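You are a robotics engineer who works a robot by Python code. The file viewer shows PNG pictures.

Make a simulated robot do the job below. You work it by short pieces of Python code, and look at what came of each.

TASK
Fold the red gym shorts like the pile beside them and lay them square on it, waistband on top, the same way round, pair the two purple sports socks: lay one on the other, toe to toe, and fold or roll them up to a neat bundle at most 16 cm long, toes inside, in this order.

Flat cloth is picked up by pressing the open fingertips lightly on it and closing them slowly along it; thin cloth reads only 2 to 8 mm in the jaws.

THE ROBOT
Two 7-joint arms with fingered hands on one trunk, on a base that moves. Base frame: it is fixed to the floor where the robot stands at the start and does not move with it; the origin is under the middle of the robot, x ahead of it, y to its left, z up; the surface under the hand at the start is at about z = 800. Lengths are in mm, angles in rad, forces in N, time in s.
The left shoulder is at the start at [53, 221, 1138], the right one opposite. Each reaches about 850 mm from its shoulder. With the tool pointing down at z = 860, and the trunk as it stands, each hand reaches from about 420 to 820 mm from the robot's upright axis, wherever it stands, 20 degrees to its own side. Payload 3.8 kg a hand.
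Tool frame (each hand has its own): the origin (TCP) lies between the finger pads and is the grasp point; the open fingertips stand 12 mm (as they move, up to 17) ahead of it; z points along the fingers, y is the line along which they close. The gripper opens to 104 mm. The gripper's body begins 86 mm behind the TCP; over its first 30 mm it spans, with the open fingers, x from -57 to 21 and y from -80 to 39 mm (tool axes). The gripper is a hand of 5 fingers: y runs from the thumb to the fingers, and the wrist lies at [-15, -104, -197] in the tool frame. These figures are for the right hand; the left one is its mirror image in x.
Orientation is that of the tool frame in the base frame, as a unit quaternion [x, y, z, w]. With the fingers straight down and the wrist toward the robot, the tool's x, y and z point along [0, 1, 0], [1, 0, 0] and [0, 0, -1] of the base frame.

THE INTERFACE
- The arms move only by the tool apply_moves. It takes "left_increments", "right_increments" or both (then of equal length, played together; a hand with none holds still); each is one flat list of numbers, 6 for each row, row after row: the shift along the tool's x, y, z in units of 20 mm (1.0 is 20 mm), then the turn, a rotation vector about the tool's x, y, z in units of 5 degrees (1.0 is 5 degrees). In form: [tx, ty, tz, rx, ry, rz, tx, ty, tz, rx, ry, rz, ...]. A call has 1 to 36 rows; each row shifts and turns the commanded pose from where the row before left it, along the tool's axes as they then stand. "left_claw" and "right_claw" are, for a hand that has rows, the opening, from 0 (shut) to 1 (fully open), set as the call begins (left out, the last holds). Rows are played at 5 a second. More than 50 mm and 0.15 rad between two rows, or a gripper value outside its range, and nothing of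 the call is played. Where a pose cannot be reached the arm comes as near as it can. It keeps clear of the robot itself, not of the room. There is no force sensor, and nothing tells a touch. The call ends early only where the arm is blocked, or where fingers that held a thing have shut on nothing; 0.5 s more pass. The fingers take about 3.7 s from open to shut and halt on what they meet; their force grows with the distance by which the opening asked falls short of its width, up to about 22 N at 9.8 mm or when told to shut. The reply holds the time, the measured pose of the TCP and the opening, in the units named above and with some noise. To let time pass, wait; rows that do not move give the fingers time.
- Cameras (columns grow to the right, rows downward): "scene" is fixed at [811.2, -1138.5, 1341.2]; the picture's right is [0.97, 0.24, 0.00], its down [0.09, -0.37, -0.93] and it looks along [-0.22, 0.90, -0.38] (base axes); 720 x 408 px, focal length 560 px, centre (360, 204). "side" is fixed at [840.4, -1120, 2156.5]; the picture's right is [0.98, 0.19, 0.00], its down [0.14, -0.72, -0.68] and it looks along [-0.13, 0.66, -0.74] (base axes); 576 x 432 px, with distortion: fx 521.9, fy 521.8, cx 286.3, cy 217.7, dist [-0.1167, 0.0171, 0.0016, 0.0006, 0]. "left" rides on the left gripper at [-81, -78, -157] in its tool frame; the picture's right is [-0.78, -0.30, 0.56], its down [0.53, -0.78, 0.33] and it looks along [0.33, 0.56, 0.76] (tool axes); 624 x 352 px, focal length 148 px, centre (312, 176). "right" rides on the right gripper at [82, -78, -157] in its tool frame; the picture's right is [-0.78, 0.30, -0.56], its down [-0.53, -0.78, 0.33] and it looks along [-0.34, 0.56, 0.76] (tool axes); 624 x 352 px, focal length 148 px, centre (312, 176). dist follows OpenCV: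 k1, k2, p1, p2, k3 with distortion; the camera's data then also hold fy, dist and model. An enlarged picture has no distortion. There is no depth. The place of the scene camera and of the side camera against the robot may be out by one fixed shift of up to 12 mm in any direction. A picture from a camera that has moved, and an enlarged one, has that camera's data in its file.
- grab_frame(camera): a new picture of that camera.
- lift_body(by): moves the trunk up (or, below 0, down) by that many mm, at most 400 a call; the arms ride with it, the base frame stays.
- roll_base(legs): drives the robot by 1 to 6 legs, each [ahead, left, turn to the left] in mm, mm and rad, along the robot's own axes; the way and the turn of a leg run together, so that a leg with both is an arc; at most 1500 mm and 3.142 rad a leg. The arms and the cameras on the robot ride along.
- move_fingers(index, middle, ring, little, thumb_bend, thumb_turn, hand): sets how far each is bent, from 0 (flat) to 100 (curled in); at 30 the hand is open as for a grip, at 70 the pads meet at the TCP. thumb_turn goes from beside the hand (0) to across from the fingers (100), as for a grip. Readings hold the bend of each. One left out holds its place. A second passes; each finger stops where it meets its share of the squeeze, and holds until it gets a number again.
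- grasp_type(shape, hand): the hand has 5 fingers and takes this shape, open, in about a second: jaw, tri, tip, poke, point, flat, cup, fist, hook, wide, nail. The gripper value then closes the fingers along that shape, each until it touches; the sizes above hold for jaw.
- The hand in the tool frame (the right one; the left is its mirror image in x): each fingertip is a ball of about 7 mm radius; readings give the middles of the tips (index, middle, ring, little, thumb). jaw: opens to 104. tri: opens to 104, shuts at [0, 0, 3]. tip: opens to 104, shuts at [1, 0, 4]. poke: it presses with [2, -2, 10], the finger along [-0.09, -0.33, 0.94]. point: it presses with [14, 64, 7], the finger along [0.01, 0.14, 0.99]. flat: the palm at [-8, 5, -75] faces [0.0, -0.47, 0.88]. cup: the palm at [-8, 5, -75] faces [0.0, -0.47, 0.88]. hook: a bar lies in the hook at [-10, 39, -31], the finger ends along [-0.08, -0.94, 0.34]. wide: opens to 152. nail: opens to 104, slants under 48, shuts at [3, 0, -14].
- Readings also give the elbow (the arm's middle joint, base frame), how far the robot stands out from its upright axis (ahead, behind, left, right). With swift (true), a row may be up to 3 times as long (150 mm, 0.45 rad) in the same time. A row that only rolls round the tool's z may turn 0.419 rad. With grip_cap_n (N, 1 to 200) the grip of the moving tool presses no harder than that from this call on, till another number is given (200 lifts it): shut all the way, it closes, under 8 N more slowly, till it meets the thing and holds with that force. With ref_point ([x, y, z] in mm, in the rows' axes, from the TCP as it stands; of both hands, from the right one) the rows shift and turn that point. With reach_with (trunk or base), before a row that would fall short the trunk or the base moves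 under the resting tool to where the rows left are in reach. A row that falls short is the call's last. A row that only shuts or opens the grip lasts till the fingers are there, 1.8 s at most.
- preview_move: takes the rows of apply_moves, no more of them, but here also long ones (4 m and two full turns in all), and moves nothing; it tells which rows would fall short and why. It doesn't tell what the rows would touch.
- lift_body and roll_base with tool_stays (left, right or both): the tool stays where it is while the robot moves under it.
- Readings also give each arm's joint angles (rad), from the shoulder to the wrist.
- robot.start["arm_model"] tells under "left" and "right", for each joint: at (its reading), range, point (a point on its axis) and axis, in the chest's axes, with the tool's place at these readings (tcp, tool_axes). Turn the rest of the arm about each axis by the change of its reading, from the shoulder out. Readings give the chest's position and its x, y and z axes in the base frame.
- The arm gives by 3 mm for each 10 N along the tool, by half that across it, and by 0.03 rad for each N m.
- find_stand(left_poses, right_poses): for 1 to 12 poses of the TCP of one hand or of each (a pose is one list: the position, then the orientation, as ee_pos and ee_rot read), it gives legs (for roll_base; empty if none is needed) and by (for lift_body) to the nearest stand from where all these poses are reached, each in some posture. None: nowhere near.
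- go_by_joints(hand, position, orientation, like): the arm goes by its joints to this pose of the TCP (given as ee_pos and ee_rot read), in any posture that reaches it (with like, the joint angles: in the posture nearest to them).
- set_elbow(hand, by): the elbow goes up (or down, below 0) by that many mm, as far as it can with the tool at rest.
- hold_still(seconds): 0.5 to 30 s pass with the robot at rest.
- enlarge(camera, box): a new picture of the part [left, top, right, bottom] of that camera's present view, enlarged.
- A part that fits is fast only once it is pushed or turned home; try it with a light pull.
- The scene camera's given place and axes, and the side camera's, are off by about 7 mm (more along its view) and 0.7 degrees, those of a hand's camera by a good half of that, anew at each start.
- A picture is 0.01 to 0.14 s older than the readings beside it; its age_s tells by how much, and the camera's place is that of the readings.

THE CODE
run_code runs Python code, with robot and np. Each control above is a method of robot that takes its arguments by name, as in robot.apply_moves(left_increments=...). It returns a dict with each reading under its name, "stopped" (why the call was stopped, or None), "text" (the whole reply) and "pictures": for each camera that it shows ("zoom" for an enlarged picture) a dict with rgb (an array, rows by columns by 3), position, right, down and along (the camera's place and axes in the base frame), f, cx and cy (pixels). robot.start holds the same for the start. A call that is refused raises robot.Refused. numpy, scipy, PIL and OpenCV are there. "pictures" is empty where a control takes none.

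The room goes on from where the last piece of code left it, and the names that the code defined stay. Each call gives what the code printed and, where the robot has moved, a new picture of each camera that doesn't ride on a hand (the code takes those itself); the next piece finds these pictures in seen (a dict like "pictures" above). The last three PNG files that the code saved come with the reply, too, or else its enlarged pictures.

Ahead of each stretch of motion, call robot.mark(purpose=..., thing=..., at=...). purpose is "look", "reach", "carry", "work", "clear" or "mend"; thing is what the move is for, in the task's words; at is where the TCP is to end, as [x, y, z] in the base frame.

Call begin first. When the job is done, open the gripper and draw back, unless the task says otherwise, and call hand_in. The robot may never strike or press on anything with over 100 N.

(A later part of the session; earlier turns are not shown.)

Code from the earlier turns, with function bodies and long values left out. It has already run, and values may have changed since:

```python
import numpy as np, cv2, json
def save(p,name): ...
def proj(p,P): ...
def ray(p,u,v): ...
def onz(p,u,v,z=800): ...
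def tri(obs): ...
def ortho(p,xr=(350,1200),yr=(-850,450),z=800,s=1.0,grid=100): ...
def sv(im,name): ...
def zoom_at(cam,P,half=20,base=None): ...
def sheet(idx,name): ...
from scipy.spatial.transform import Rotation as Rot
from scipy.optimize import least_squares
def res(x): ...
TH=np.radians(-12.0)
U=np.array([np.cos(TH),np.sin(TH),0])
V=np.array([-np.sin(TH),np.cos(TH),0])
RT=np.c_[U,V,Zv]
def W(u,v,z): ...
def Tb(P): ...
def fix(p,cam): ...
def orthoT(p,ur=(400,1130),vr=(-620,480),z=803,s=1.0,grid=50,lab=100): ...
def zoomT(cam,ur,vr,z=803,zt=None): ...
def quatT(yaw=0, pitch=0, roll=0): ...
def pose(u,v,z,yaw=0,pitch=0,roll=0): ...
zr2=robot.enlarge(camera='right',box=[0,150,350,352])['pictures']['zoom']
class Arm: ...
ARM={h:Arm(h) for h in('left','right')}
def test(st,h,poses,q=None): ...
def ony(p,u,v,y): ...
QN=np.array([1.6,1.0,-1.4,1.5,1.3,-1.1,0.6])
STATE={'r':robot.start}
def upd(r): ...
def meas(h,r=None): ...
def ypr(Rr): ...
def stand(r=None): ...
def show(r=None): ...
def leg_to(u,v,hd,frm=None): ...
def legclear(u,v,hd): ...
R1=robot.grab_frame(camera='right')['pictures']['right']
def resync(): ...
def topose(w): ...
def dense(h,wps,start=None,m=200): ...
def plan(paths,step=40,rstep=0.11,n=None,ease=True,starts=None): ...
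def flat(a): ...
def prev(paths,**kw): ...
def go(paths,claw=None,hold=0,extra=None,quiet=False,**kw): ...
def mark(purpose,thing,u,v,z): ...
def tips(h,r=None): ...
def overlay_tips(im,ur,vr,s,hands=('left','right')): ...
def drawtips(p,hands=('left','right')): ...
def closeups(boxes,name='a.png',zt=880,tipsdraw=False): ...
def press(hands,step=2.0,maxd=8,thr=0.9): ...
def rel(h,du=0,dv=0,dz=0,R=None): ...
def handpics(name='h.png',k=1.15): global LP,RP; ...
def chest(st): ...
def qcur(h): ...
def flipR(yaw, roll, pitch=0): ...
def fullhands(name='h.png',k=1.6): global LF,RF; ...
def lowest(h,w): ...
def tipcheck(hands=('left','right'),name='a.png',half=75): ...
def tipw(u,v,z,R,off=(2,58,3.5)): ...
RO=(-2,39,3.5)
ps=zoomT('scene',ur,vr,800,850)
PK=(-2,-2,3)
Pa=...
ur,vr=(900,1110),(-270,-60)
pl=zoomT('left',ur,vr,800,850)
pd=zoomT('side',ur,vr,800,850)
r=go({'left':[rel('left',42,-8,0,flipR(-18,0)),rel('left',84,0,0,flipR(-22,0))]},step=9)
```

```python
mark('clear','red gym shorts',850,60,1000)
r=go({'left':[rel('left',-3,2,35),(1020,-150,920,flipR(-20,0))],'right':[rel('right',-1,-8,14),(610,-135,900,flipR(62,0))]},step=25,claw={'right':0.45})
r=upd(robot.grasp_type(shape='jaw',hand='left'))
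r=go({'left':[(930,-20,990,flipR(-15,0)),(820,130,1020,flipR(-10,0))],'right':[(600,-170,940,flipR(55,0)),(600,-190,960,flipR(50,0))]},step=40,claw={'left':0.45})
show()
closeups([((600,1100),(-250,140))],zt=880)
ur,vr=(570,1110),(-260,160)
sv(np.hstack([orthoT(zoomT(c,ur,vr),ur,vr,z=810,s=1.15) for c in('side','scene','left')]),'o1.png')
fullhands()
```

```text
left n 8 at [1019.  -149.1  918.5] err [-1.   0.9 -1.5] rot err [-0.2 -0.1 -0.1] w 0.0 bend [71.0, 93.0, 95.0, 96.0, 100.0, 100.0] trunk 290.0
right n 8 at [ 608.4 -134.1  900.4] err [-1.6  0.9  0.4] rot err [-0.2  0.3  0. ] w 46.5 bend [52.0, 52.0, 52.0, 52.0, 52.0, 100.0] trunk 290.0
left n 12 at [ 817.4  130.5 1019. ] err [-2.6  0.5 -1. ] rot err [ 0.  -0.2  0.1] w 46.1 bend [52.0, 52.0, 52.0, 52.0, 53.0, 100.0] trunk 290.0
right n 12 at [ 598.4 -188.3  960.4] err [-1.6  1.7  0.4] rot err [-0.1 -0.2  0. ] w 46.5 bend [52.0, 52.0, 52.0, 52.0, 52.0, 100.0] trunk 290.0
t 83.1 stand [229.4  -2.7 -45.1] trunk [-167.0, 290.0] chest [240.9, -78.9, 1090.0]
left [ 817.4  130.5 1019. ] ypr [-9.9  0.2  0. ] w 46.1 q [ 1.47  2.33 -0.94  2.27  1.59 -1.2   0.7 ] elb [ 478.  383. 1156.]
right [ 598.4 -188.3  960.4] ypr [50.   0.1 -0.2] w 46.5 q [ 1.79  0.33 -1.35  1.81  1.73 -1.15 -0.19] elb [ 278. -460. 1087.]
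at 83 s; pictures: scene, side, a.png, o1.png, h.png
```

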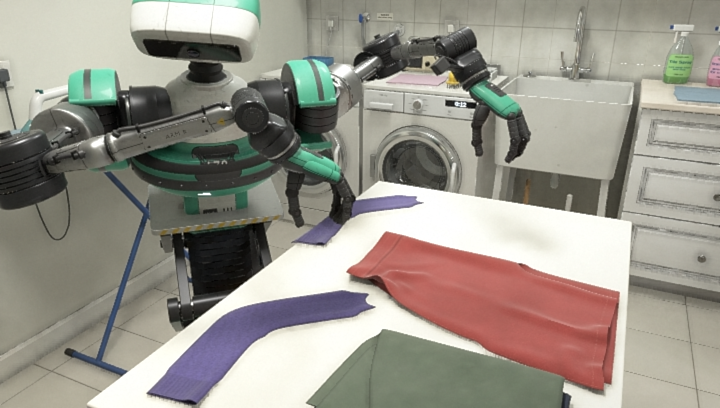

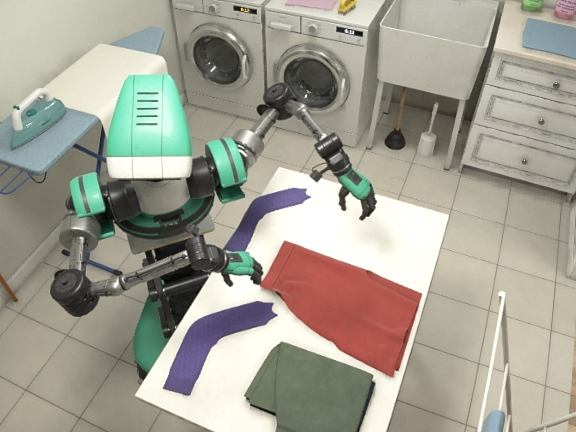

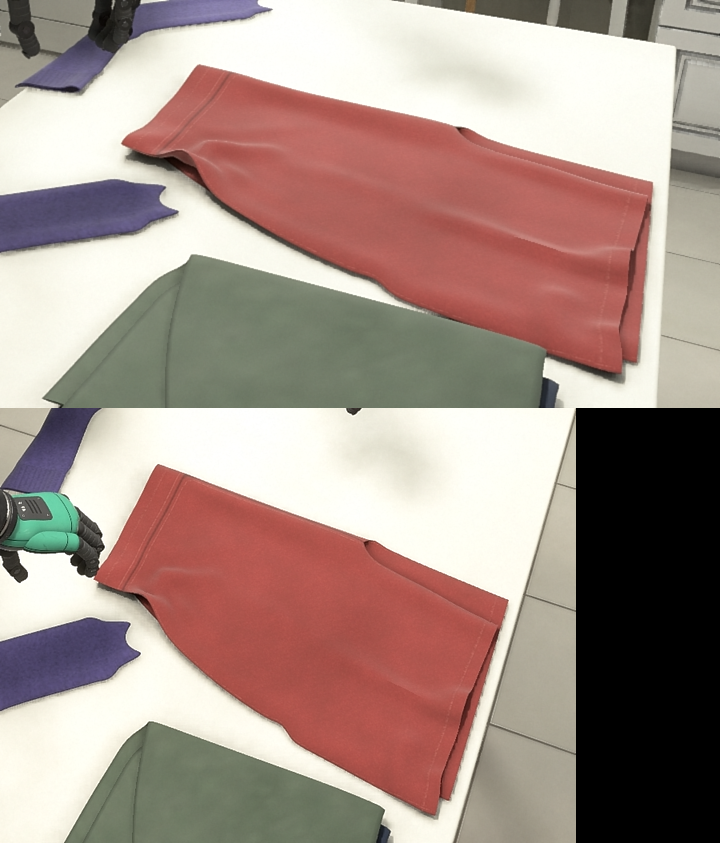

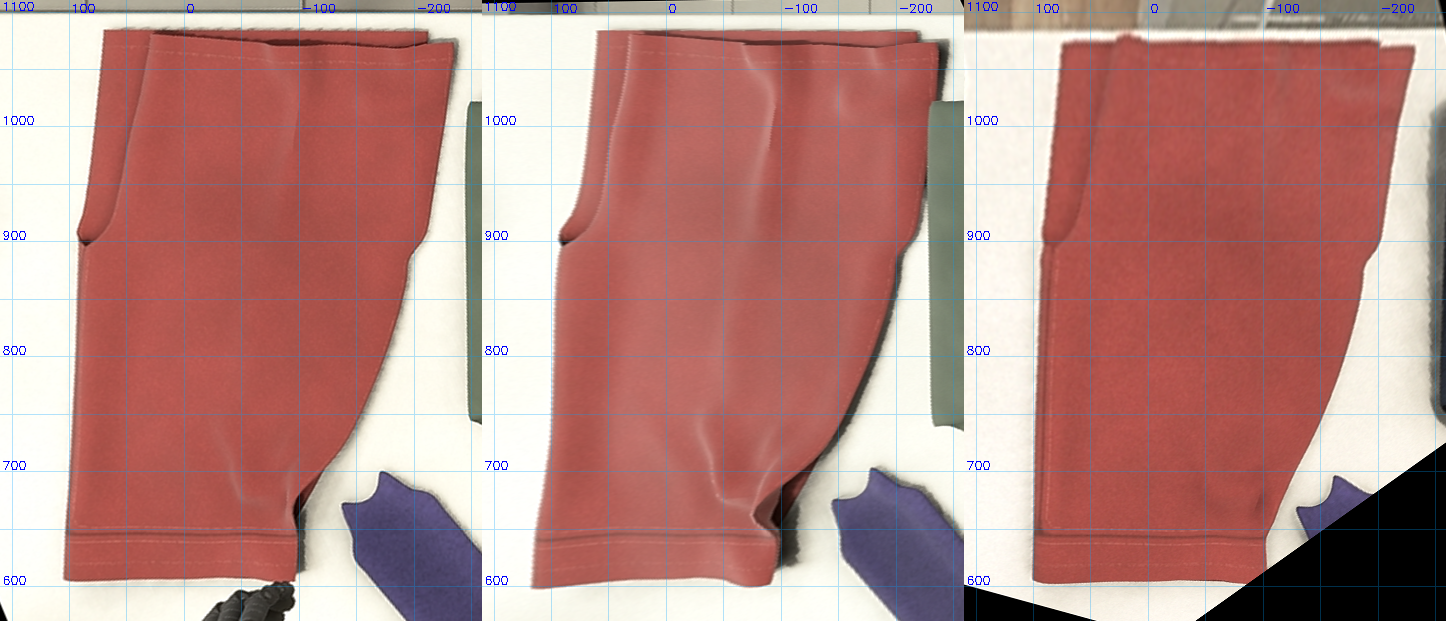

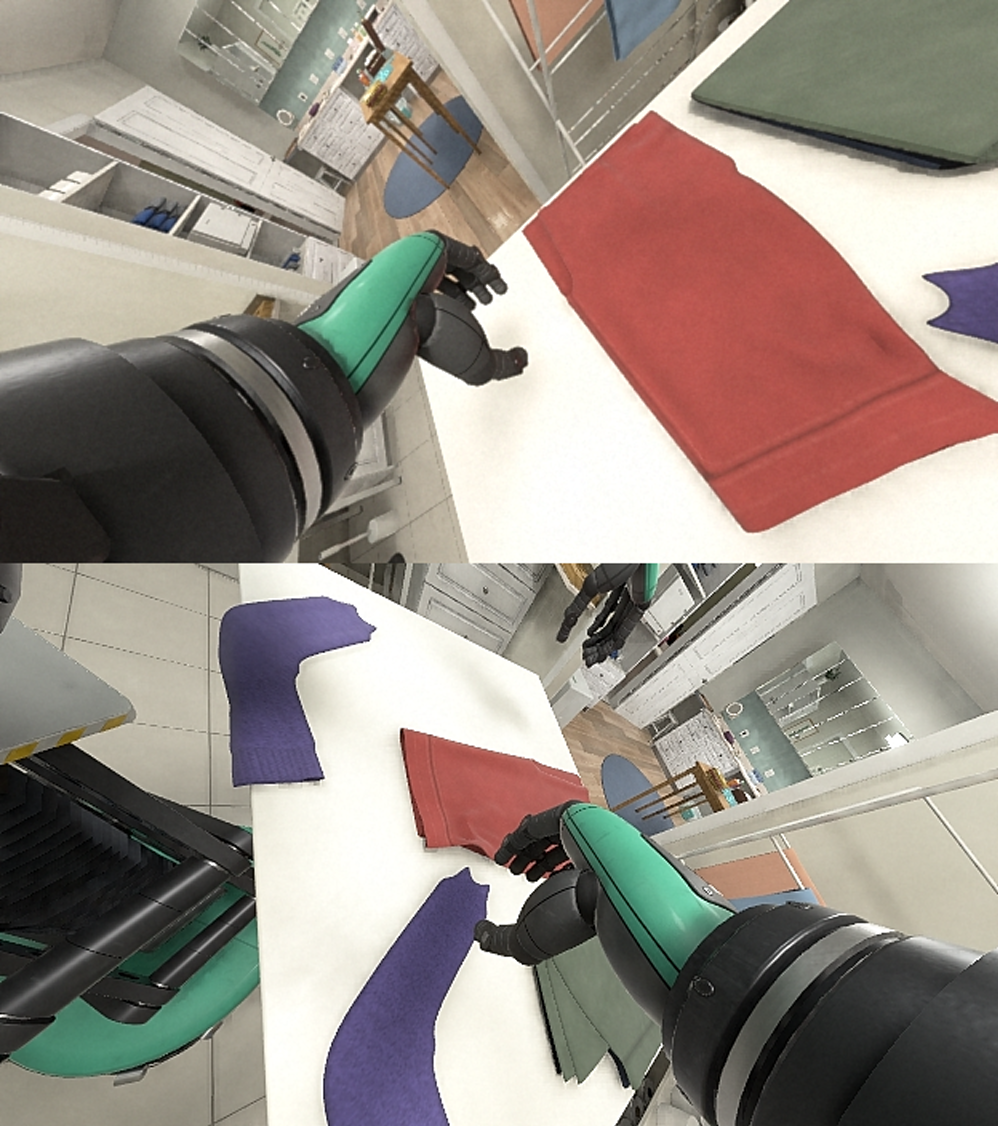

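```python
def chest(st):
    u,v,hd,dz=st   # dz: trunk height against the start
    pit=max(0.0,np.radians(8.7-0.079*dz)); x=15.9+(pit-np.radians(8.7))/np.radians(3.95)*16.0
    Rz=Rot.from_euler('z',TH+np.radians(hd))
    return W(u,v,0)+Rz.apply([x,-2,1143.3+dz*1.07]),(Rz*Rot.from_euler('y',pit)).as_matrix()
print(chest((229.4,-2.7,-45.1,-50))[0],STATE['r']['chest position'])
def SPH(h):
    m=-1 if h=='left' else 1
    return np.array([(82*m,-78,-157,22),(45*m,-76,-157,12),(-12*m,-20,-92,42),(-13*m,-60,-140,40),(-15*m,-104,-197,52),(5*m,-50,-80,22),(-15*m,22,-68,35),(0,-35,-35,12),(-15*m,25,-25,30)],float)
def handgap(wl,wr):
    pl,Rl=topose(wl); pr,Rr=topose(wr); a=SPH('left'); b=SPH('right')
    A=pl+Rl.apply(a[:,:3]); B=pr+Rr.apply(b[:,:3])
    return (np.linalg.norm(A[:,None]-B[None],axis=2)-a[:,3,None]-b[None,:,3]).min()
def drapeR(psi,a,lean,turn=-90):
    return Rot.from_rotvec(-V*np.radians(lean))*Rot.from_rotvec(-U*np.radians(a))*quatT(psi+turn)
def score(st,h,poses):
    cp,cR=chest(st); A_=ARM[h]; q=QN; o=[]
    for ps in poses:
        p,Rt=topose(ps); q,ep,er,P=A_.ik(cR.T@(p-cp),cR.T@Rt.as_matrix(),q,it=45)
        mg=np.minimum(q-A_.rng[:,0],A_.rng[:,1]-q); o.append('%3.0f/%.2f(j%d)%s'%(np.linalg.norm(P[5]-P[1]),mg.min(),mg.argmin()+1,'' if ep<2 and er<0.02 else ' X%.0f'%ep))
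    return '  '.join(o)
for pL,pR in[(0,40),(15,50),(30,55),(45,55)]:
    print('psi',pL,pR,'gap',round(handgap((648,83,815,pL),(648,-65,815,pR))))
    for st in[(160,-215,-30,-20),(175,-230,-20,-20),(150,-200,-40,-20)]:
        lean=15
        ph=[(-470,1270,55),(-255,1069,30),(-480,860,15)]
        print('  ',st,legclear(*st[:3])[1:],'L',score(st,'left',[(1001,v,z,drapeR(pL,a,lean)) for v,z,a in ph]),'| R',score(st,'right',[(853,v,z,drapeR(pR,a,lean)) for v,z,a in ph]))
closeups([((590,720),(-120,120))],zt=840)
z=zoomT('right',(590,700),(-120,120),800,830); sv(cv2.resize(z['rgb'],None,fx=1.6,fy=1.6,interpolation=cv2.INTER_CUBIC),'h.png')
```

```text
[ 239.474  -78.206 1089.8  ] [240.9, -78.9, 1090.0]
psi 0 40 gap 19
   (160, -215, -30, -20) [23, 197, 136, 98, 132] L 623/0.11(j4) X101  623/0.13(j4) X34  620/0.33(j4) X103 | R 619/0.12(j2) X210  622/0.03(j2) X444  621/0.03(j2) X69
   (175, -230, -20, -20) [27, 152, 94, 57, 110] L 622/0.08(j4) X124  619/0.37(j4) X55  622/0.07(j4) X122 | R 620/0.11(j2) X106  622/0.03(j2) X353  622/0.03(j1) X1213
   (150, -200, -40, -20) [12, 231, 178, 131, 174] L 620/0.33(j4) X96  622/0.03(j4) X29  622/0.03(j4) X79 | R 621/0.06(j2) X309  616/0.03(j2) X425  621/0.03(j2) X187
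psi 15 50 gap 37
   (160, -215, -30, -20) [23, 197, 136, 98, 132] L 622/0.03(j4) X93  622/0.03(j1) X711  622/0.03(j1) X923 | R 621/0.09(j2) X196  617/0.03(j2) X315  622/0.03(j2) X155
   (175, -230, -20, -20) [27, 152, 94, 57, 110] L 622/0.03(j4) X111  622/0.03(j4) X32  620/0.33(j4) X114 | R 621/0.04(j2) X60  622/0.03(j2) X333  622/0.03(j1) X987
   (150, -200, -40, -20) [12, 231, 178, 131, 174] L 622/0.03(j4) X74  622/0.03(j1) X753  622/0.03(j1) X1006 | R 619/0.08(j2) X285  610/0.03(j2) X376  623/0.03(j2) X246
psi 30 55 gap 29
   (160, -215, -30, -20) [23, 197, 136, 98, 132] L 620/0.33(j4) X75  612/0.53(j4)  623/0.11(j4) X63 | R 621/0.08(j2) X183  613/0.03(j2) X284  622/0.03(j2) X66
   (175, -230, -20, -20) [27, 152, 94, 57, 110] L 620/0.33(j4) X96  622/0.23(j4) X4  617/0.43(j4) X81 | R 621/0.03(j2) X45  623/0.03(j2) X286  575/0.44(j2)
   (150, -200, -40, -20) [12, 231, 178, 131, 174] L 619/0.38(j4) X53  597/0.74(j4)  620/0.33(j4) X41 | R 620/0.04(j2) X268  609/0.03(j2) X361  622/0.03(j2) X272
psi 45 55 gap 23
   (160, -215, -30, -20) [23, 197, 136, 98, 132] L 622/0.09(j4) X54  588/0.83(j4)  620/0.34(j4) X57 | R 621/0.08(j2) X183  613/0.03(j2) X284  622/0.03(j2) X66
   (175, -230, -20, -20) [27, 152, 94, 57, 110] L 622/0.09(j4) X77  603/0.66(j4)  622/0.03(j4) X88 | R 621/0.03(j2) X45  623/0.03(j2) X286  575/0.44(j2)
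   (150, -200, -40, -20) [12, 231, 178, 131, 174] L 617/0.43(j4) X25  572/0.97(j4)  622/0.03(j4) X19 | R 620/0.04(j2) X268  609/0.03(j2) X361  622/0.03(j2) X272
at 83 s; pictures: a.png, h.png
```

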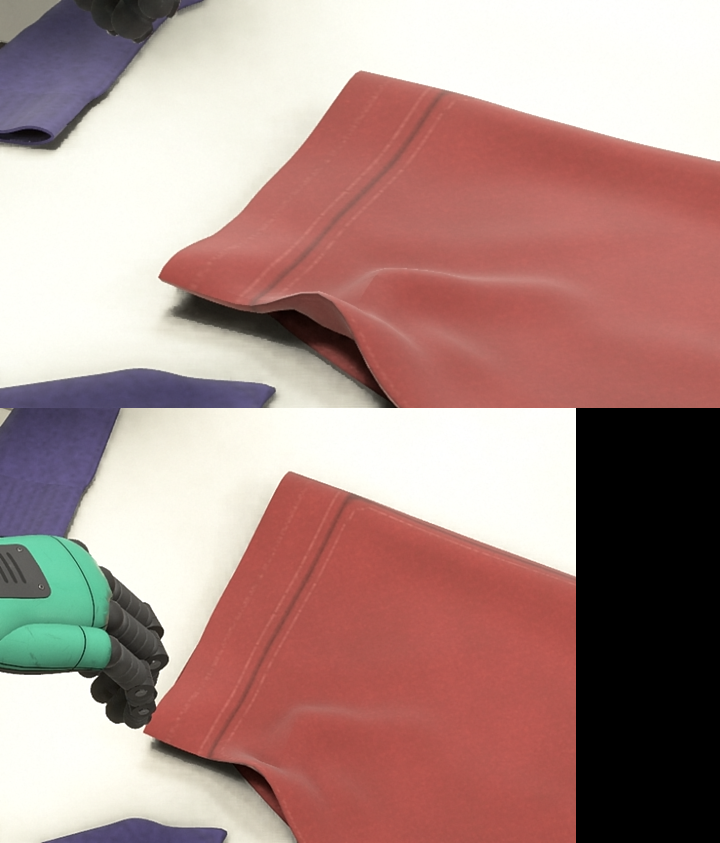

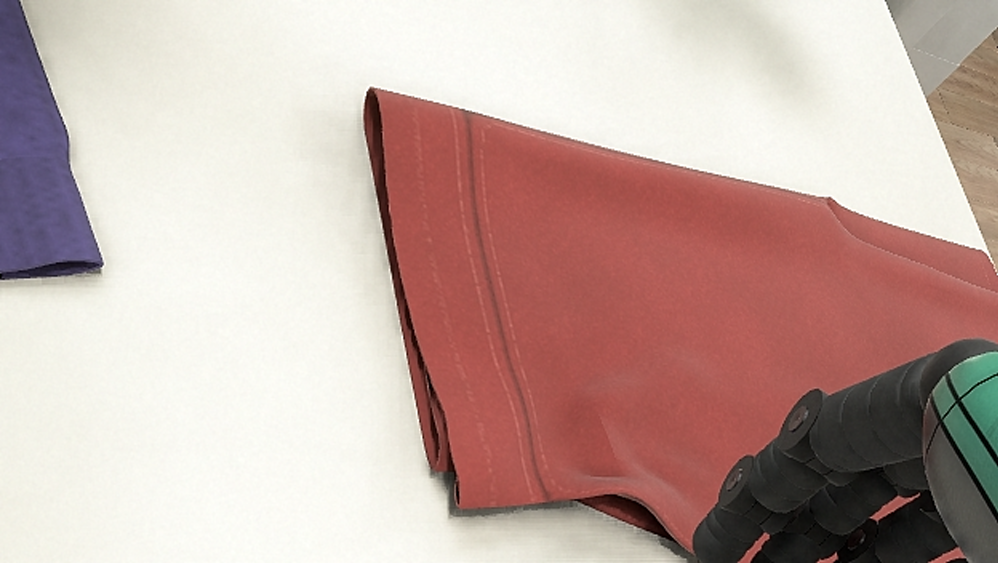

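```python
import time
ur,vr=(100,600),(-950,-400)
sv(np.vstack([np.hstack([orthoT(fix(p,'right'),ur,vr,z=z,s=0.9) for p in (zr2,R1)]) for z in(425,300)]),'o1.png')
def softik(st,h,p,Rn,wts=(0.35,1,1),q=QN,q4=0.55):
    cp,cR=chest(st); A_=ARM[h]; lo=A_.rng[:,0]+0.08; hi=A_.rng[:,1]-0.08; lo[3]=q4; lo[2]=-2.2; hi[2]=-0.4; lo[0]=0.3
    Rn_=Rn.as_matrix()
    def f(q):
        t,Rm,P,_=A_.fk(q); e=cv2.Rodrigues(cR@Rm@Rn_.T)[0].ravel()@RT
        return np.r_[(cR@t+cp-p)/8,e*wts,0.01*(q-QN)]
    s=least_squares(f,np.clip(q,lo+1e-3,hi-1e-3),bounds=(lo,hi),max_nfev=40,xtol=1e-4,ftol=1e-4)
    t,Rm,P,_=A_.fk(s.x); Rr=Rot.from_matrix(cR@Rm)
    return np.degrees((Rr*Rn.inv()).as_rotvec()@RT),np.linalg.norm(cR@t+cp-p),s.x,Rr
t0=time.time()
for pL,pR in[(15,50),(50,55)]:
  for s3 in[(205,-190,-8),(190,-190,-16),(175,-200,-24)]:
    o=''
    for v,z,dz in[(-435,1265,180),(-255,1069,-60),(-470,860,-130)]:
        st=s3+(dz,)
        a=softik(st,'left',W(985,v,z),quatT(pL-90)); b=softik(st,'right',W(853,v,z),quatT(pR-90))
        o+=' | L%s e%.0f R%s e%.0f gap %.0f'%(a[0].round().astype(int),a[1],b[0].round().astype(int),b[1],handgap((985,v,z,a[3]),(853,v,z,b[3])))
    print(pL,pR,s3,legclear(*s3)[1],o)
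print(time.time()-t0)
```

```text
15 50 (205, -190, -8) 22  | L[-26 -59  21] e28 R[0 0 0] e0 gap 8 | L[-37 -12  12] e0 R[0 0 0] e0 gap 31 | L[-41 -24  25] e0 R[0 0 0] e0 gap 4
15 50 (190, -190, -16) 31  | L[-40 -42  36] e11 R[ 0 -5  1] e0 gap 7 | L[-28 -12  10] e0 R[15 -5  2] e0 gap 48 | L[-44 -17  16] e0 R[0 0 0] e0 gap 28
15 50 (175, -200, -24) 30  | L[-44 -28  29] e1 R[  0 -16   5] e0 gap -4 | L[-23 -10   8] e0 R[ 36 -12   2] e0 gap 80 | L[-42 -12  10] e0 R[0 0 0] e0 gap 44
50 55 (205, -190, -8) 22  | L[-21 -54   2] e28 R[0 0 0] e0 gap 12 | L[-23  -8   4] e0 R[ 5 -2  1] e0 gap 1 | L[-47 -16  11] e0 R[0 0 0] e0 gap -3
50 55 (190, -190, -16) 31  | L[-39 -40  17] e11 R[ 0 -4  1] e0 gap -9 | L[-16  -5   2] e0 R[25 -7  2] e0 gap 18 | L[-34 -10   6] e0 R[0 0 0] e0 gap 2
50 55 (175, -200, -24) 30  | L[-49 -20  16] e0 R[ -1 -15   4] e0 gap -6 | L[-10  -4   1] e0 R[ 33 -12   2] e0 gap 30 | L[-26  -7   4] e0 R[ 0 -1  0] e0 gap -6
1.2522780895233154
at 83 s; pictures: o1.png
```

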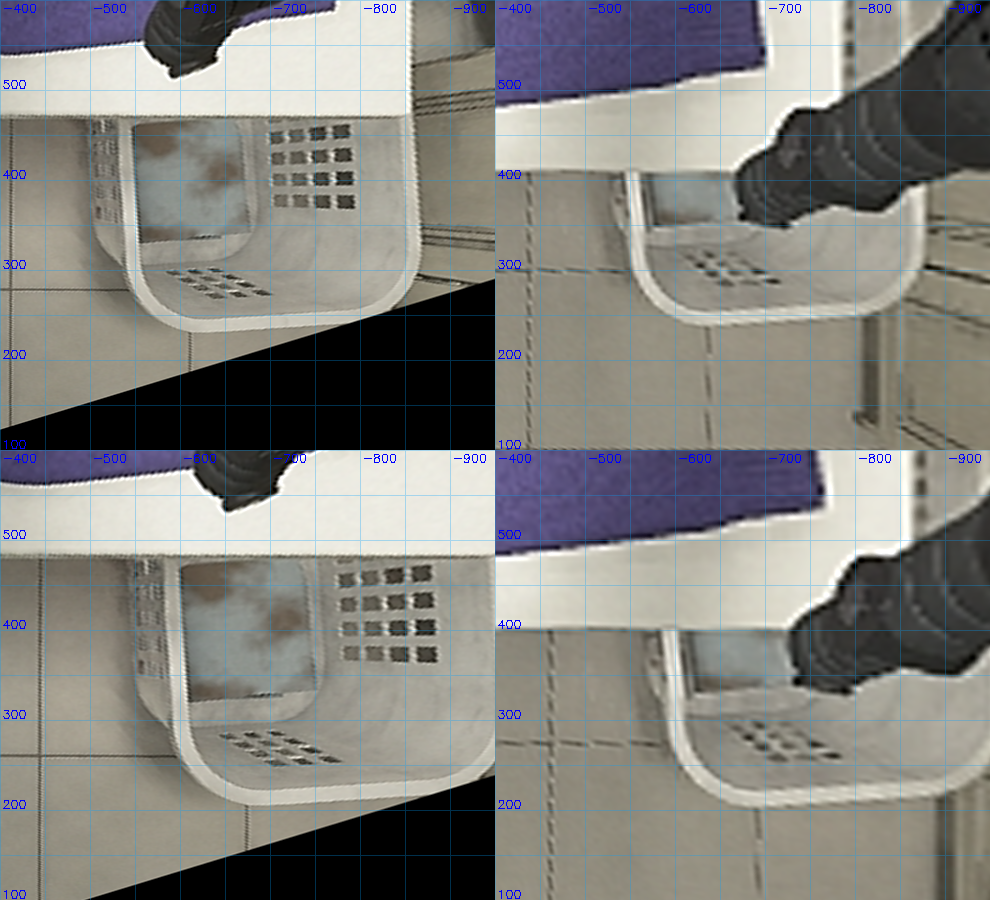

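```python
SL,SR=SPH('left'),SPH('right')
def pairik(st,pl,pr,RnL,RnR,wts=(0.35,1,1),q0=None,q4=0.6,gap=22,free_dz=None):
    los=[];his=[]
    for h in('left','right'):
        A_=ARM[h]; lo=A_.rng[:,0]+0.1; hi=A_.rng[:,1]-0.1; lo[3]=q4; lo[2]=-2.2; hi[2]=-0.4; lo[0]=0.3; los.append(lo); his.append(hi)
    lo=np.r_[los[0],los[1],(free_dz or (st[3]-1e-3,))[0]/100]; hi=np.r_[his[0],his[1],(free_dz or (0,st[3]+1e-3))[1]/100]
    ML,MR=RnL.as_matrix(),RnR.as_matrix()
    def parts(x):
        cp,cR=chest(st[:3]+(x[14]*100,)); o=[]
        for h,q in(('left',x[:7]),('right',x[7:14])):
            t,Rm,P,_=ARM[h].fk(q); o.append((cR@t+cp,cR@Rm))
        A=o[0][0]+SL[:,:3]@o[0][1].T; B=o[1][0]+SR[:,:3]@o[1][1].T
        return o,(np.linalg.norm(A[:,None]-B[None],axis=2)-SL[:,3,None]-SR[None,:,3])
    def f(x):
        o,g=parts(x)
        return np.r_[(o[0][0]-pl)/6,(o[1][0]-pr)/6,cv2.Rodrigues(o[0][1]@ML.T)[0].ravel()@RT*wts,cv2.Rodrigues(o[1][1]@MR.T)[0].ravel()@RT*wts,np.maximum(0,gap-g).ravel()/15,0.02*(x[:14]-np.r_[QN,QN])]
    x0=np.r_[QN,QN,st[3]/100] if q0 is None else np.r_[q0[:14],st[3]/100]
    s=least_squares(f,np.clip(x0,lo+1e-6,hi-1e-6),bounds=(lo,hi),max_nfev=60,xtol=1e-4,ftol=1e-4)
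    o,g=parts(s.x); RL,RR=Rot.from_matrix(o[0][1]),Rot.from_matrix(o[1][1])
    return dict(cost=s.cost,dl=np.degrees((RL*RnL.inv()).as_rotvec()@RT),dr=np.degrees((RR*RnR.inv()).as_rotvec()@RT),e=max(np.linalg.norm(o[0][0]-pl),np.linalg.norm(o[1][0]-pr)),gap=g.min(),x=s.x,RL=RL,RR=RR)
for pL,pR in[(10,45),(25,55),(40,65),(55,90)]:
  print('psi',pL,pR,'grasp gap',round(handgap((648,78,815,pL),(648,-62,815,pR))))
  for s3 in[(190,-240,-15),(175,-240,-22),(158,-240,-30)]:
    o=''
    for v,z,dz,fz in[(-440,1265,150,(0,235)),(-255,1069,-60,(-150,150)),(-470,860,-130,(-170,0))]:
        a=pairik(s3+(dz,),W(995,v,z),W(855,v,z),quatT(pL-90),quatT(pR-90),free_dz=fz)
        o+=' | L%s R%s e%.0f dz%.0f'%(a['dl'].round().astype(int),a['dr'].round().astype(int),a['e'],a['x'][14]*100)
    print('  ',s3,legclear(*s3)[1],o)
```

```text
psi 10 45 grasp gap 22
   (190, -240, -15) 19  | L[-42 -48  37] R[ 17 -10   1] e2 dz126 | L[-29 -15  13] R[22 -7  2] e0 dz-69 | L[-45 -14  14] R[2 0 0] e0 dz-170
   (175, -240, -22) 19  | L[-44 -37  29] R[ 31 -23   3] e1 dz161 | L[-26 -14  12] R[ 37 -15   2] e0 dz-61 | L[-45 -13  12] R[12 -8  2] e0 dz-148
   (158, -240, -30) 14  | L[-43 -26  28] R[ 10 -34   8] e0 dz175 | L[-24 -13  11] R[ 68 -22  -1] e0 dz-80 | L[-40 -11   9] R[ 13 -15   4] e0 dz-145
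psi 25 55 grasp gap 28
   (190, -240, -15) 19  | L[-36 -51  24] R[24 -7  0] e1 dz125 | L[-23 -11   8] R[17 -5  2] e0 dz-67 | L[-31 -11   9] R[0 0 0] e0 dz-169
   (175, -240, -22) 19  | L[-49 -27  27] R[ 38 -30   0] e1 dz143 | L[-20 -11   7] R[ 36 -10   2] e0 dz-51 | L[-43  -9   6] R[ 5 -2  1] e0 dz-143
   (158, -240, -30) 14  | L[-47 -22  22] R[ 17 -32   4] e1 dz164 | L[-18  -9   6] R[ 63 -20  -1] e0 dz-77 | L[-29  -7   5] R[ 7 -7  2] e0 dz-146
psi 40 65 grasp gap 19
   (190, -240, -15) 19  | L[-26 -58   9] R[ 27 -15  -2] e1 dz129 | L[-18  -8   5] R[14 -3  1] e0 dz-51 | L[-30  -8   5] R[3 0 0] e0 dz-160
   (175, -240, -22) 19  | L[-51 -26  19] R[ 27 -28  -1] e1 dz141 | L[-15  -7   4] R[30 -8  1] e0 dz-48 | L[-43 -14  12] R[ 5 -2  1] e0 dz-139
   (158, -240, -30) 14  | L[-53 -19  16] R[  7 -29   3] e0 dz175 | L[-12  -6   3] R[ 58 -17  -1] e0 dz-79 | L[-29  -4   1] R[ 4 -5  1] e0 dz-142
psi 55 90 grasp gap 18
   (190, -240, -15) 19  | L[-61 -20  17] R[ 16 -19  -3] e0 dz51 | L[-19  -5   2] R[10 -2  0] e0 dz-49 | L[-31  -7   4] R[4 0 0] e0 dz-156
   (175, -240, -22) 19  | L[-55 -21  16] R[ 25 -29  -9] e1 dz165 | L[-9 -4  1] R[19 -6  0] e0 dz-40 | L[-26  -5   2] R[4 0 0] e0 dz-154
   (158, -240, -30) 14  | L[-56 -16  11] R[  0 -28  -2] e0 dz196 | L[-10  -3   1] R[ 49 -14  -3] e0 dz-99 | L[-26  -6   3] R[ 2 -7 -1] e0 dz-146
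at 83 s; pictures: none, as the robot has not moved
```

```python
def ride(u,v,hd,**kw):
    r=upd(robot.roll_base(legs=[leg_to(u,v,hd)],**kw)); resync(); return r
print(legclear(160,50,0),legclear(235,50,0))
st=(160,50,0,-50)
test(st,'right',[(622,-62,815,8,3),(660,-20,1040,flipR(8,25))],QN); test(st,'left',[(622,80,815,-8,3),(660,120,1040,flipR(-8,-15))],QN)
st=(235,50,0,-50)
test(st,'right',[(945,-20,850,flipR(8,20))],QN); test(st,'left',[(945,120,850,flipR(-8,-15))],QN)
print(handgap((645,80,815,-8,3),(645,-60,820,flipR(8,30))),handgap((660,120,1040,flipR(-8,-15)),(660,-20,1040,flipR(8,20))))
mark('reach','red gym shorts',622,-62,815)
r=ride(160,50,0); show()
P1={'right':[(590,20,920,22,2),(622,-62,865,8,3)],'left':[(560,370,985,12,2),(615,190,930,-8,3)]}
r=prev(P1)
if 'every row is in reach' in r['text']:
    r=go(P1); show()
    ur,vr=(560,720),(-140,140)
    sv(np.vstack([overlay_tips(orthoT(zoomT(c,ur,vr),ur,vr,z=806,s=3,grid=10,lab=50),ur,vr,3) for c in('right','left')]),'o1.png')
    fullhands()
```

```text
[139, 92, 326, 322, 331, 409] [75, 28, 301, 305, 329, 421]
right [622, -62, 815, 8, 3] err 0 0.00 q [ 1.5   1.01 -1.54  2.33  0.64 -1.29  1.3 ] marg 0.18 j4 sw 301 elb [ 405. -404. 1030.] wr [ 511.  -93. 1007.]
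right [660, -20, 1040] err 0 0.00 q [ 1.78  0.99 -1.16  2.13  1.36 -1.22  1.19] marg 0.38 j4 sw 354 elb [ 414. -402. 1091.] wr [ 559. -130. 1206.]
left [622, 80, 815, -8, 3] err 0 0.00 q [ 1.53  0.71 -1.57  2.22  0.62 -1.43  1.43] marg 0.29 j4 sw 330 elb [ 464.  437. 1019.] wr [ 511.  111. 1007.]
left [660, 120, 1040] err 0 0.00 q [ 1.82  0.89 -1.16  2.09  1.31 -1.41  1.14] marg 0.42 j4 sw 364 elb [ 435.  479. 1099.] wr [ 559.  199. 1223.]
right [945, -20, 850] err 0 0.00 q [ 1.56  0.52 -1.36  1.21  1.23 -0.83  0.69] marg 0.93 j2 sw 544 elb [ 567. -294. 1027.] wr [ 844. -115. 1025.]
left [945, 120, 850] err 0 0.00 q [ 1.59  0.5  -1.39  1.21  1.18 -0.89  0.7 ] marg 0.90 j2 sw 545 elb [ 571.  384. 1033.] wr [ 844.  199. 1033.]
47.7677613462385 56.293199046673664
t 85.7 stand [159.5  45.1   0.7] trunk [-166.0, 290.0] chest [199.6, 8.2, 1089.9]
left [ 476.9  563.6 1018.7] ypr [35.6  0.1  0.1] w 46.1 q [ 1.47  2.33 -0.94  2.27  1.59 -1.21  0.7 ] elb [  59.  498. 1156.]
right [551.2 184.3 960.4] ypr [95.6  0.  -0.2] w 46.5 q [ 1.79  0.33 -1.35  1.8   1.73 -1.15 -0.19] elb [ 520. -235. 1087.]
19 rows: every row is in reach
left fingertips at the last pose, as now bent (base frame): [[668.0, 42.0, 927.0], [673.0, 58.0, 927.0], [679.0, 73.0, 931.0], [686.0, 87.0, 943.0], [612.0, 69.0, 924.0]]
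right fingertips at the last pose, as now bent (base frame): [[626.0, -186.0, 862.0], [625.0, -203.0, 862.0], [625.0, -219.0, 866.0], [625.0, -235.0, 879.0], [564.0, -187.0, 860.0]]
right n 19 at [621.7 -61.9 865.1] err [-0.3  0.1  0.1] rot err [0.  0.  0.2] w 46.5 bend [52.0, 52.0, 52.0, 52.0, 52.0, 100.0] trunk 290.0
left n 19 at [615.4 190.2 929.3] err [ 0.4  0.2 -0.7] rot err [0.2 0.  0.1] w 46.1 bend [52.0, 52.0, 52.0, 52.0, 53.0, 100.0] trunk 290.0
t 89.9 stand [159.5  45.1   0.7] trunk [-166.0, 290.0] chest [199.3, 8.2, 1089.6]
left [615.4 190.2 929.3] ypr [-7.9  2.9  0.2] w 46.1 q [ 1.26  1.   -0.88  2.4   0.92 -1.59  1.02] elb [ 388.  507. 1008.]
right [621.7 -61.9 865.1] ypr [8.2 3.  0. ] w 46.5 q [ 1.72  1.04 -1.59  2.38  0.82 -1.32  1.3 ] elb [ 409. -406. 1069.]
at 90 s; pictures: scene, side, o1.png, h.png
```

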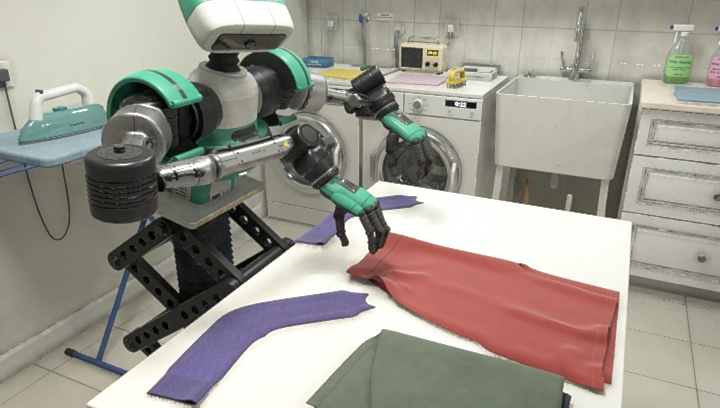

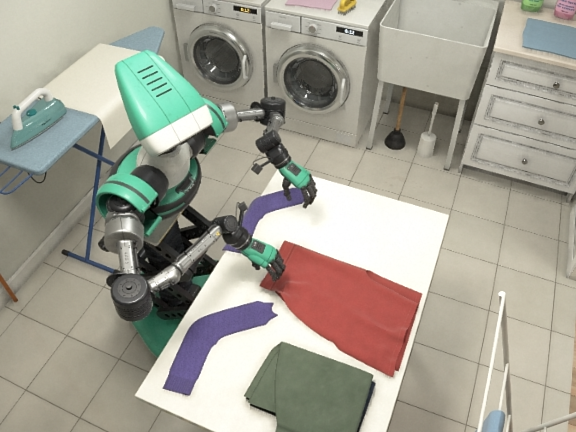

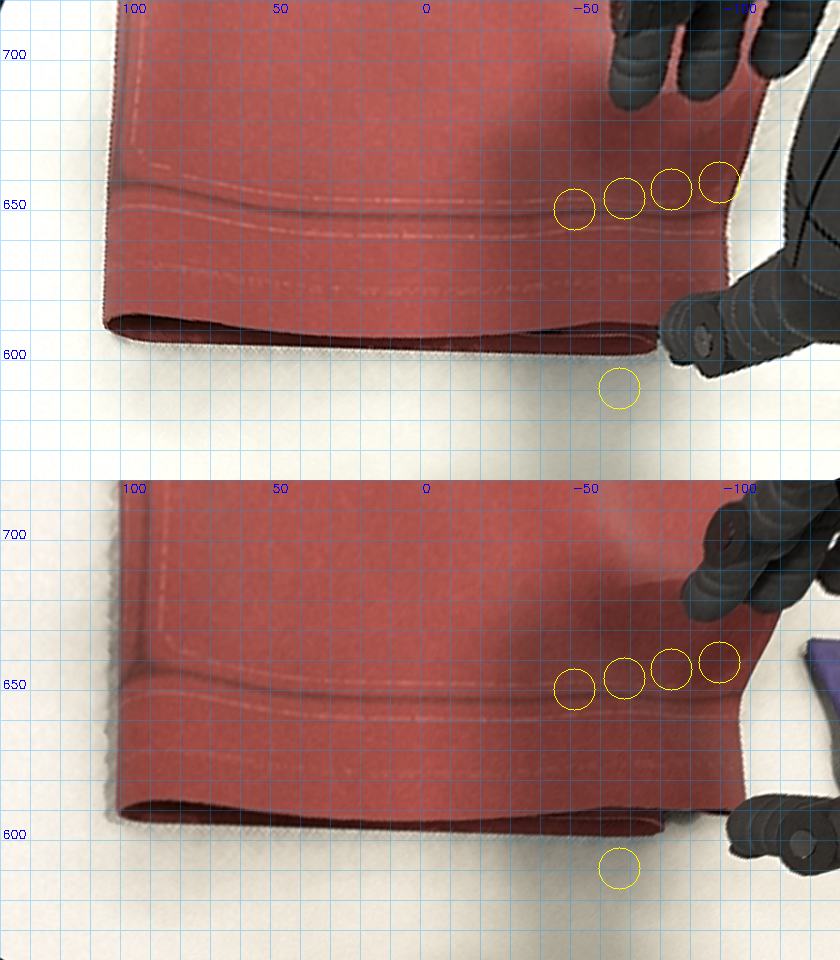

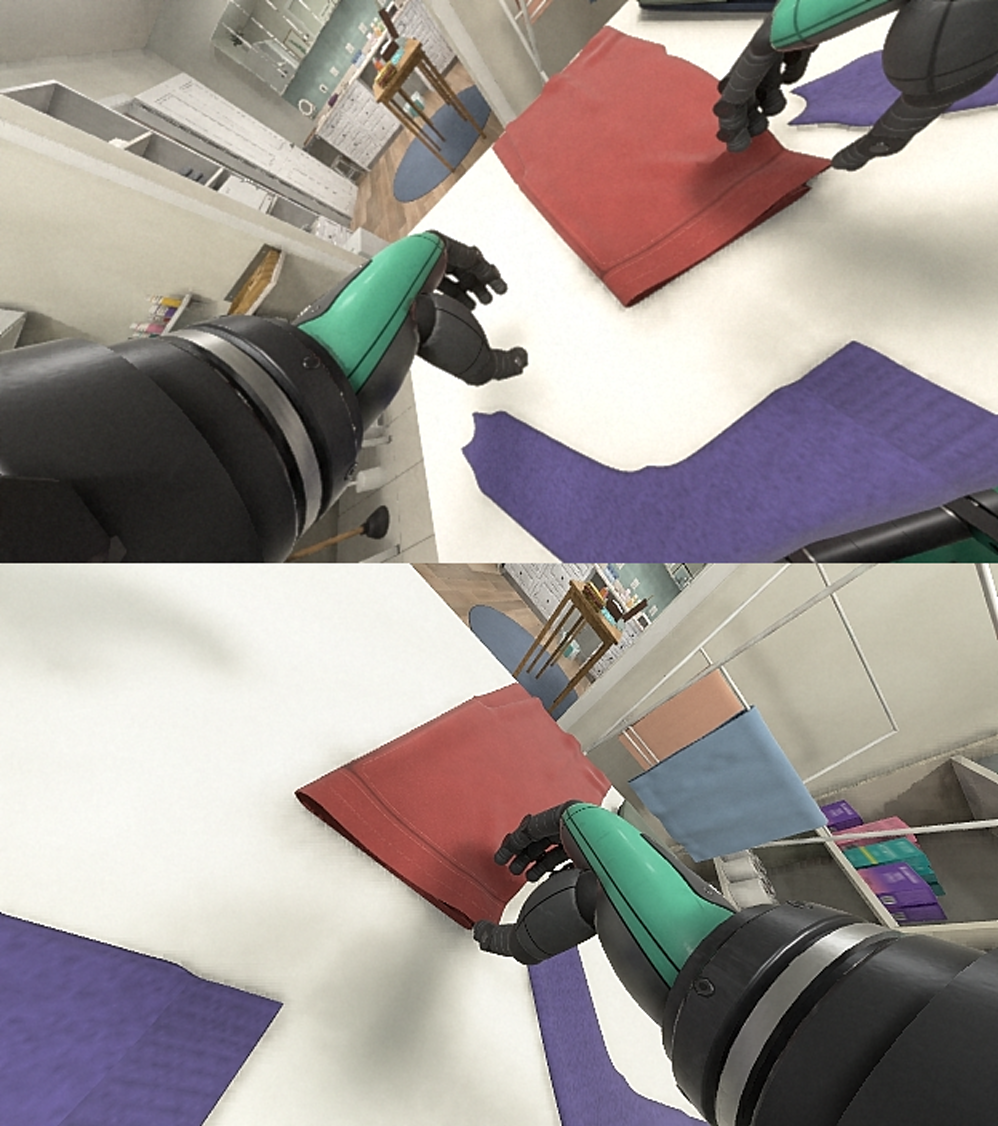

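```python
mark('reach','red gym shorts',627,-58,811)
r=go({'right':[(627,-58,835,8,5),(627,-58,813,8,5)]},step=14)
press(['right'],step=2.0,maxd=6,thr=0.9)
closeups([((570,700),(-120,0))],zt=840,name='b.png')
mark('work','red gym shorts',647,-55,811)
r=go({'right':[rel('right',20,3,0.5,quatT(8,8))]},n=8,ease=False,hold=4,claw={'right':0})
print(r['right_fingertips'])
closeups([((570,700),(-120,0)),((570,720),(-120,120))],zt=840)
handpics()
```

```text
right n 6 at [626.2 -58.2 814. ] err [-0.8 -0.2  1. ] rot err [0.1 0.2 0.3] w 46.5 bend [52.0, 52.0, 52.0, 52.0, 52.0, 100.0] trunk 290.0
right z 813.9 give 1.9 rot [0.1 0.2 0.3] w 46.8 [52.0, 52.0, 52.0, 52.0, 52.0, 100.0]
right n 12 at [646.7 -54.  815.4] err [-0.3  1.   3.9] rot err [ 0.2 -0.3  0. ] w 0.0 bend [69.0, 70.0, 72.0, 72.0, 67.0, 100.0] trunk 290.0
[[4.7, 4.1, 3.9], [-10.3, 4.8, 3.8], [-28.6, -0.3, 0.8], [-43.0, 1.4, -11.5], [0.0, -12.1, 2.3]]
at 95 s; pictures: scene, side, b.png, a.png, h.png
```

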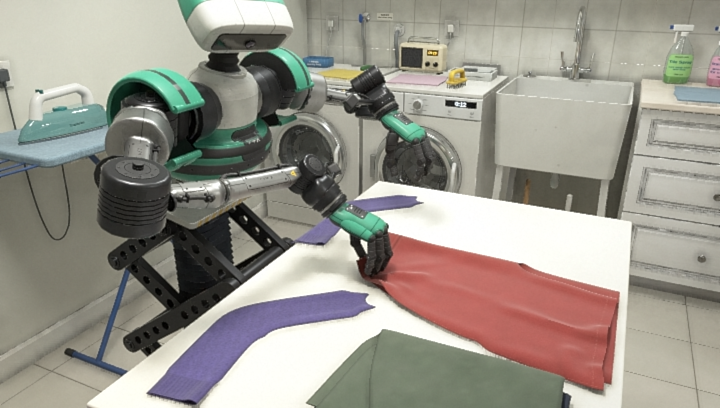

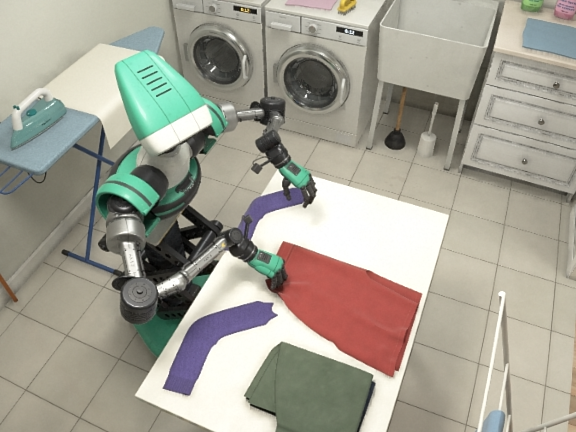

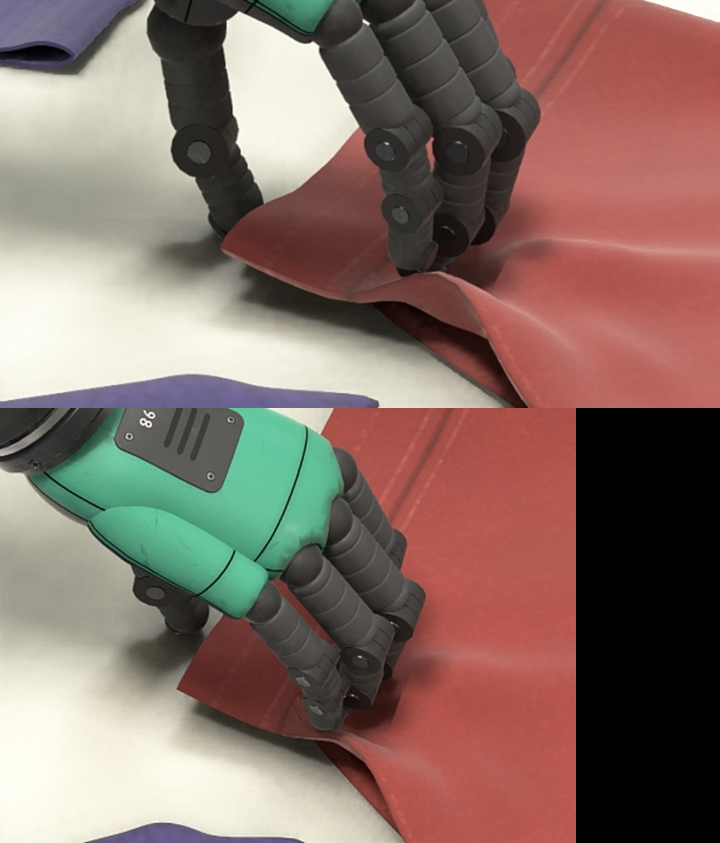

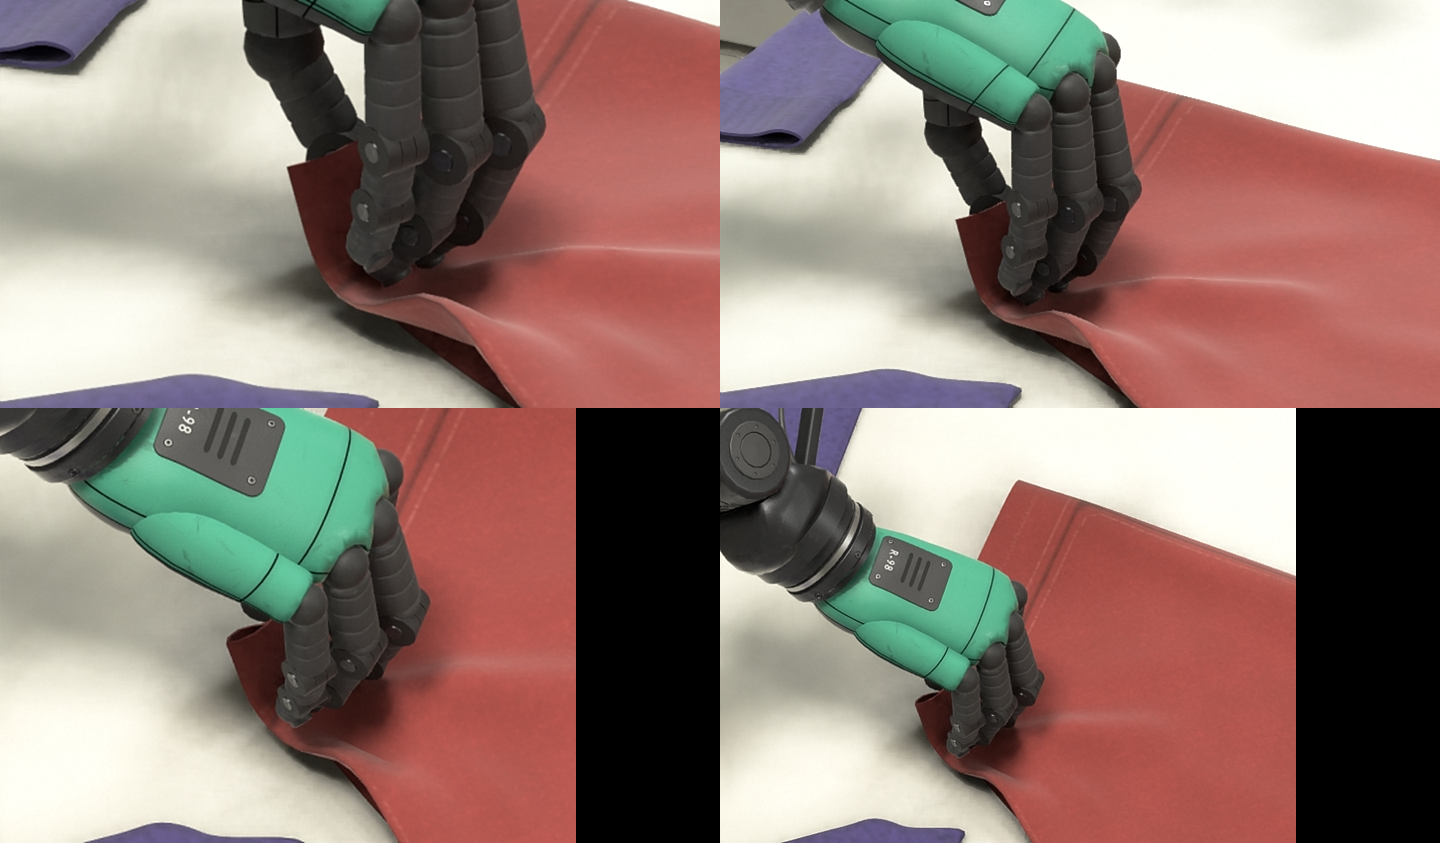

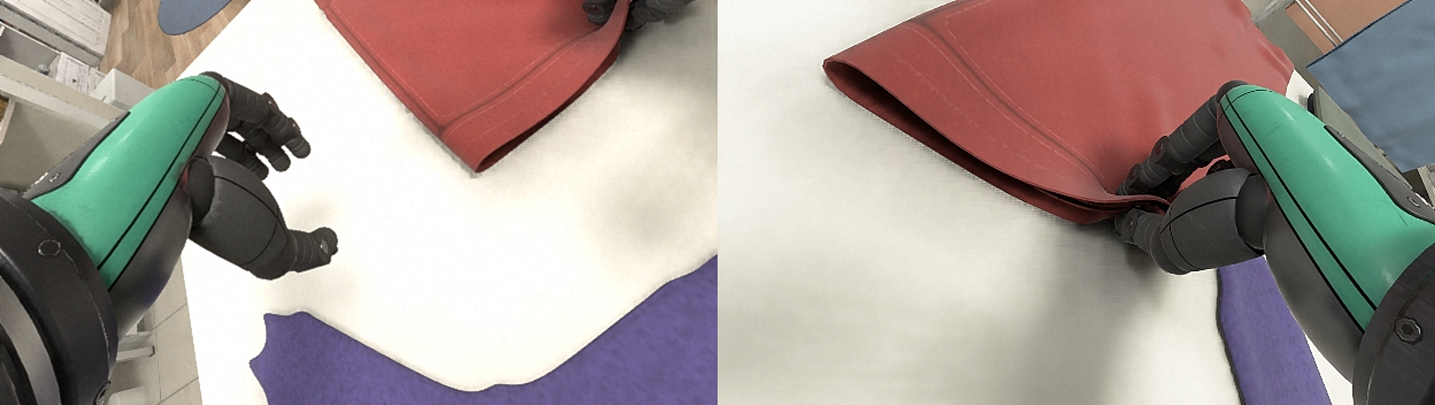

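```python
mark('reach','red gym shorts',626,80,818)
P1={'right':[(647,-55,822,flipR(8,15,8)),(647,-55,828,flipR(8,24,8))],'left':[(624,95,865,-8,5),(626,80,826,-8,5)]}
r=prev(P1,step=25)
if 'every row is in reach' in r['text']:
    r=go(P1,step=25)
    ur,vr=(560,720),(-40,140)
    sv(overlay_tips(orthoT(zoomT('left',ur,vr),ur,vr,z=808,s=3,grid=10,lab=50),ur,vr,3),'o1.png')
    closeups([((570,720),(-120,120))],zt=840)
    handpics()
```

```text
9 rows: every row is in reach
left fingertips at the last pose, as now bent (base frame): [[656.0, -68.0, 824.0], [661.0, -52.0, 824.0], [667.0, -37.0, 828.0], [673.0, -23.0, 840.0], [600.0, -41.0, 819.0]]
right fingertips at the last pose, as now bent (base frame): [[627.0, -183.0, 827.0], [627.0, -197.0, 820.0], [620.0, -213.0, 815.0], [618.0, -232.0, 821.0], [610.0, -185.0, 823.0]]
right n 9 at [646.4 -55.5 828.2] err [-0.6 -0.5  0.2] rot err [-0.3 -0.1 -0.2] w 0.0 bend [69.0, 70.0, 72.0, 72.0, 68.0, 100.0] trunk 290.0
left n 9 at [625.9  80.3 825.8] err [-0.1  0.3 -0.2] rot err [-0.2 -0.  -0.1] w 46.1 bend [52.0, 52.0, 52.0, 52.0, 53.0, 100.0] trunk 290.0
at 97 s; pictures: scene, side, o1.png, a.png, h.png
```

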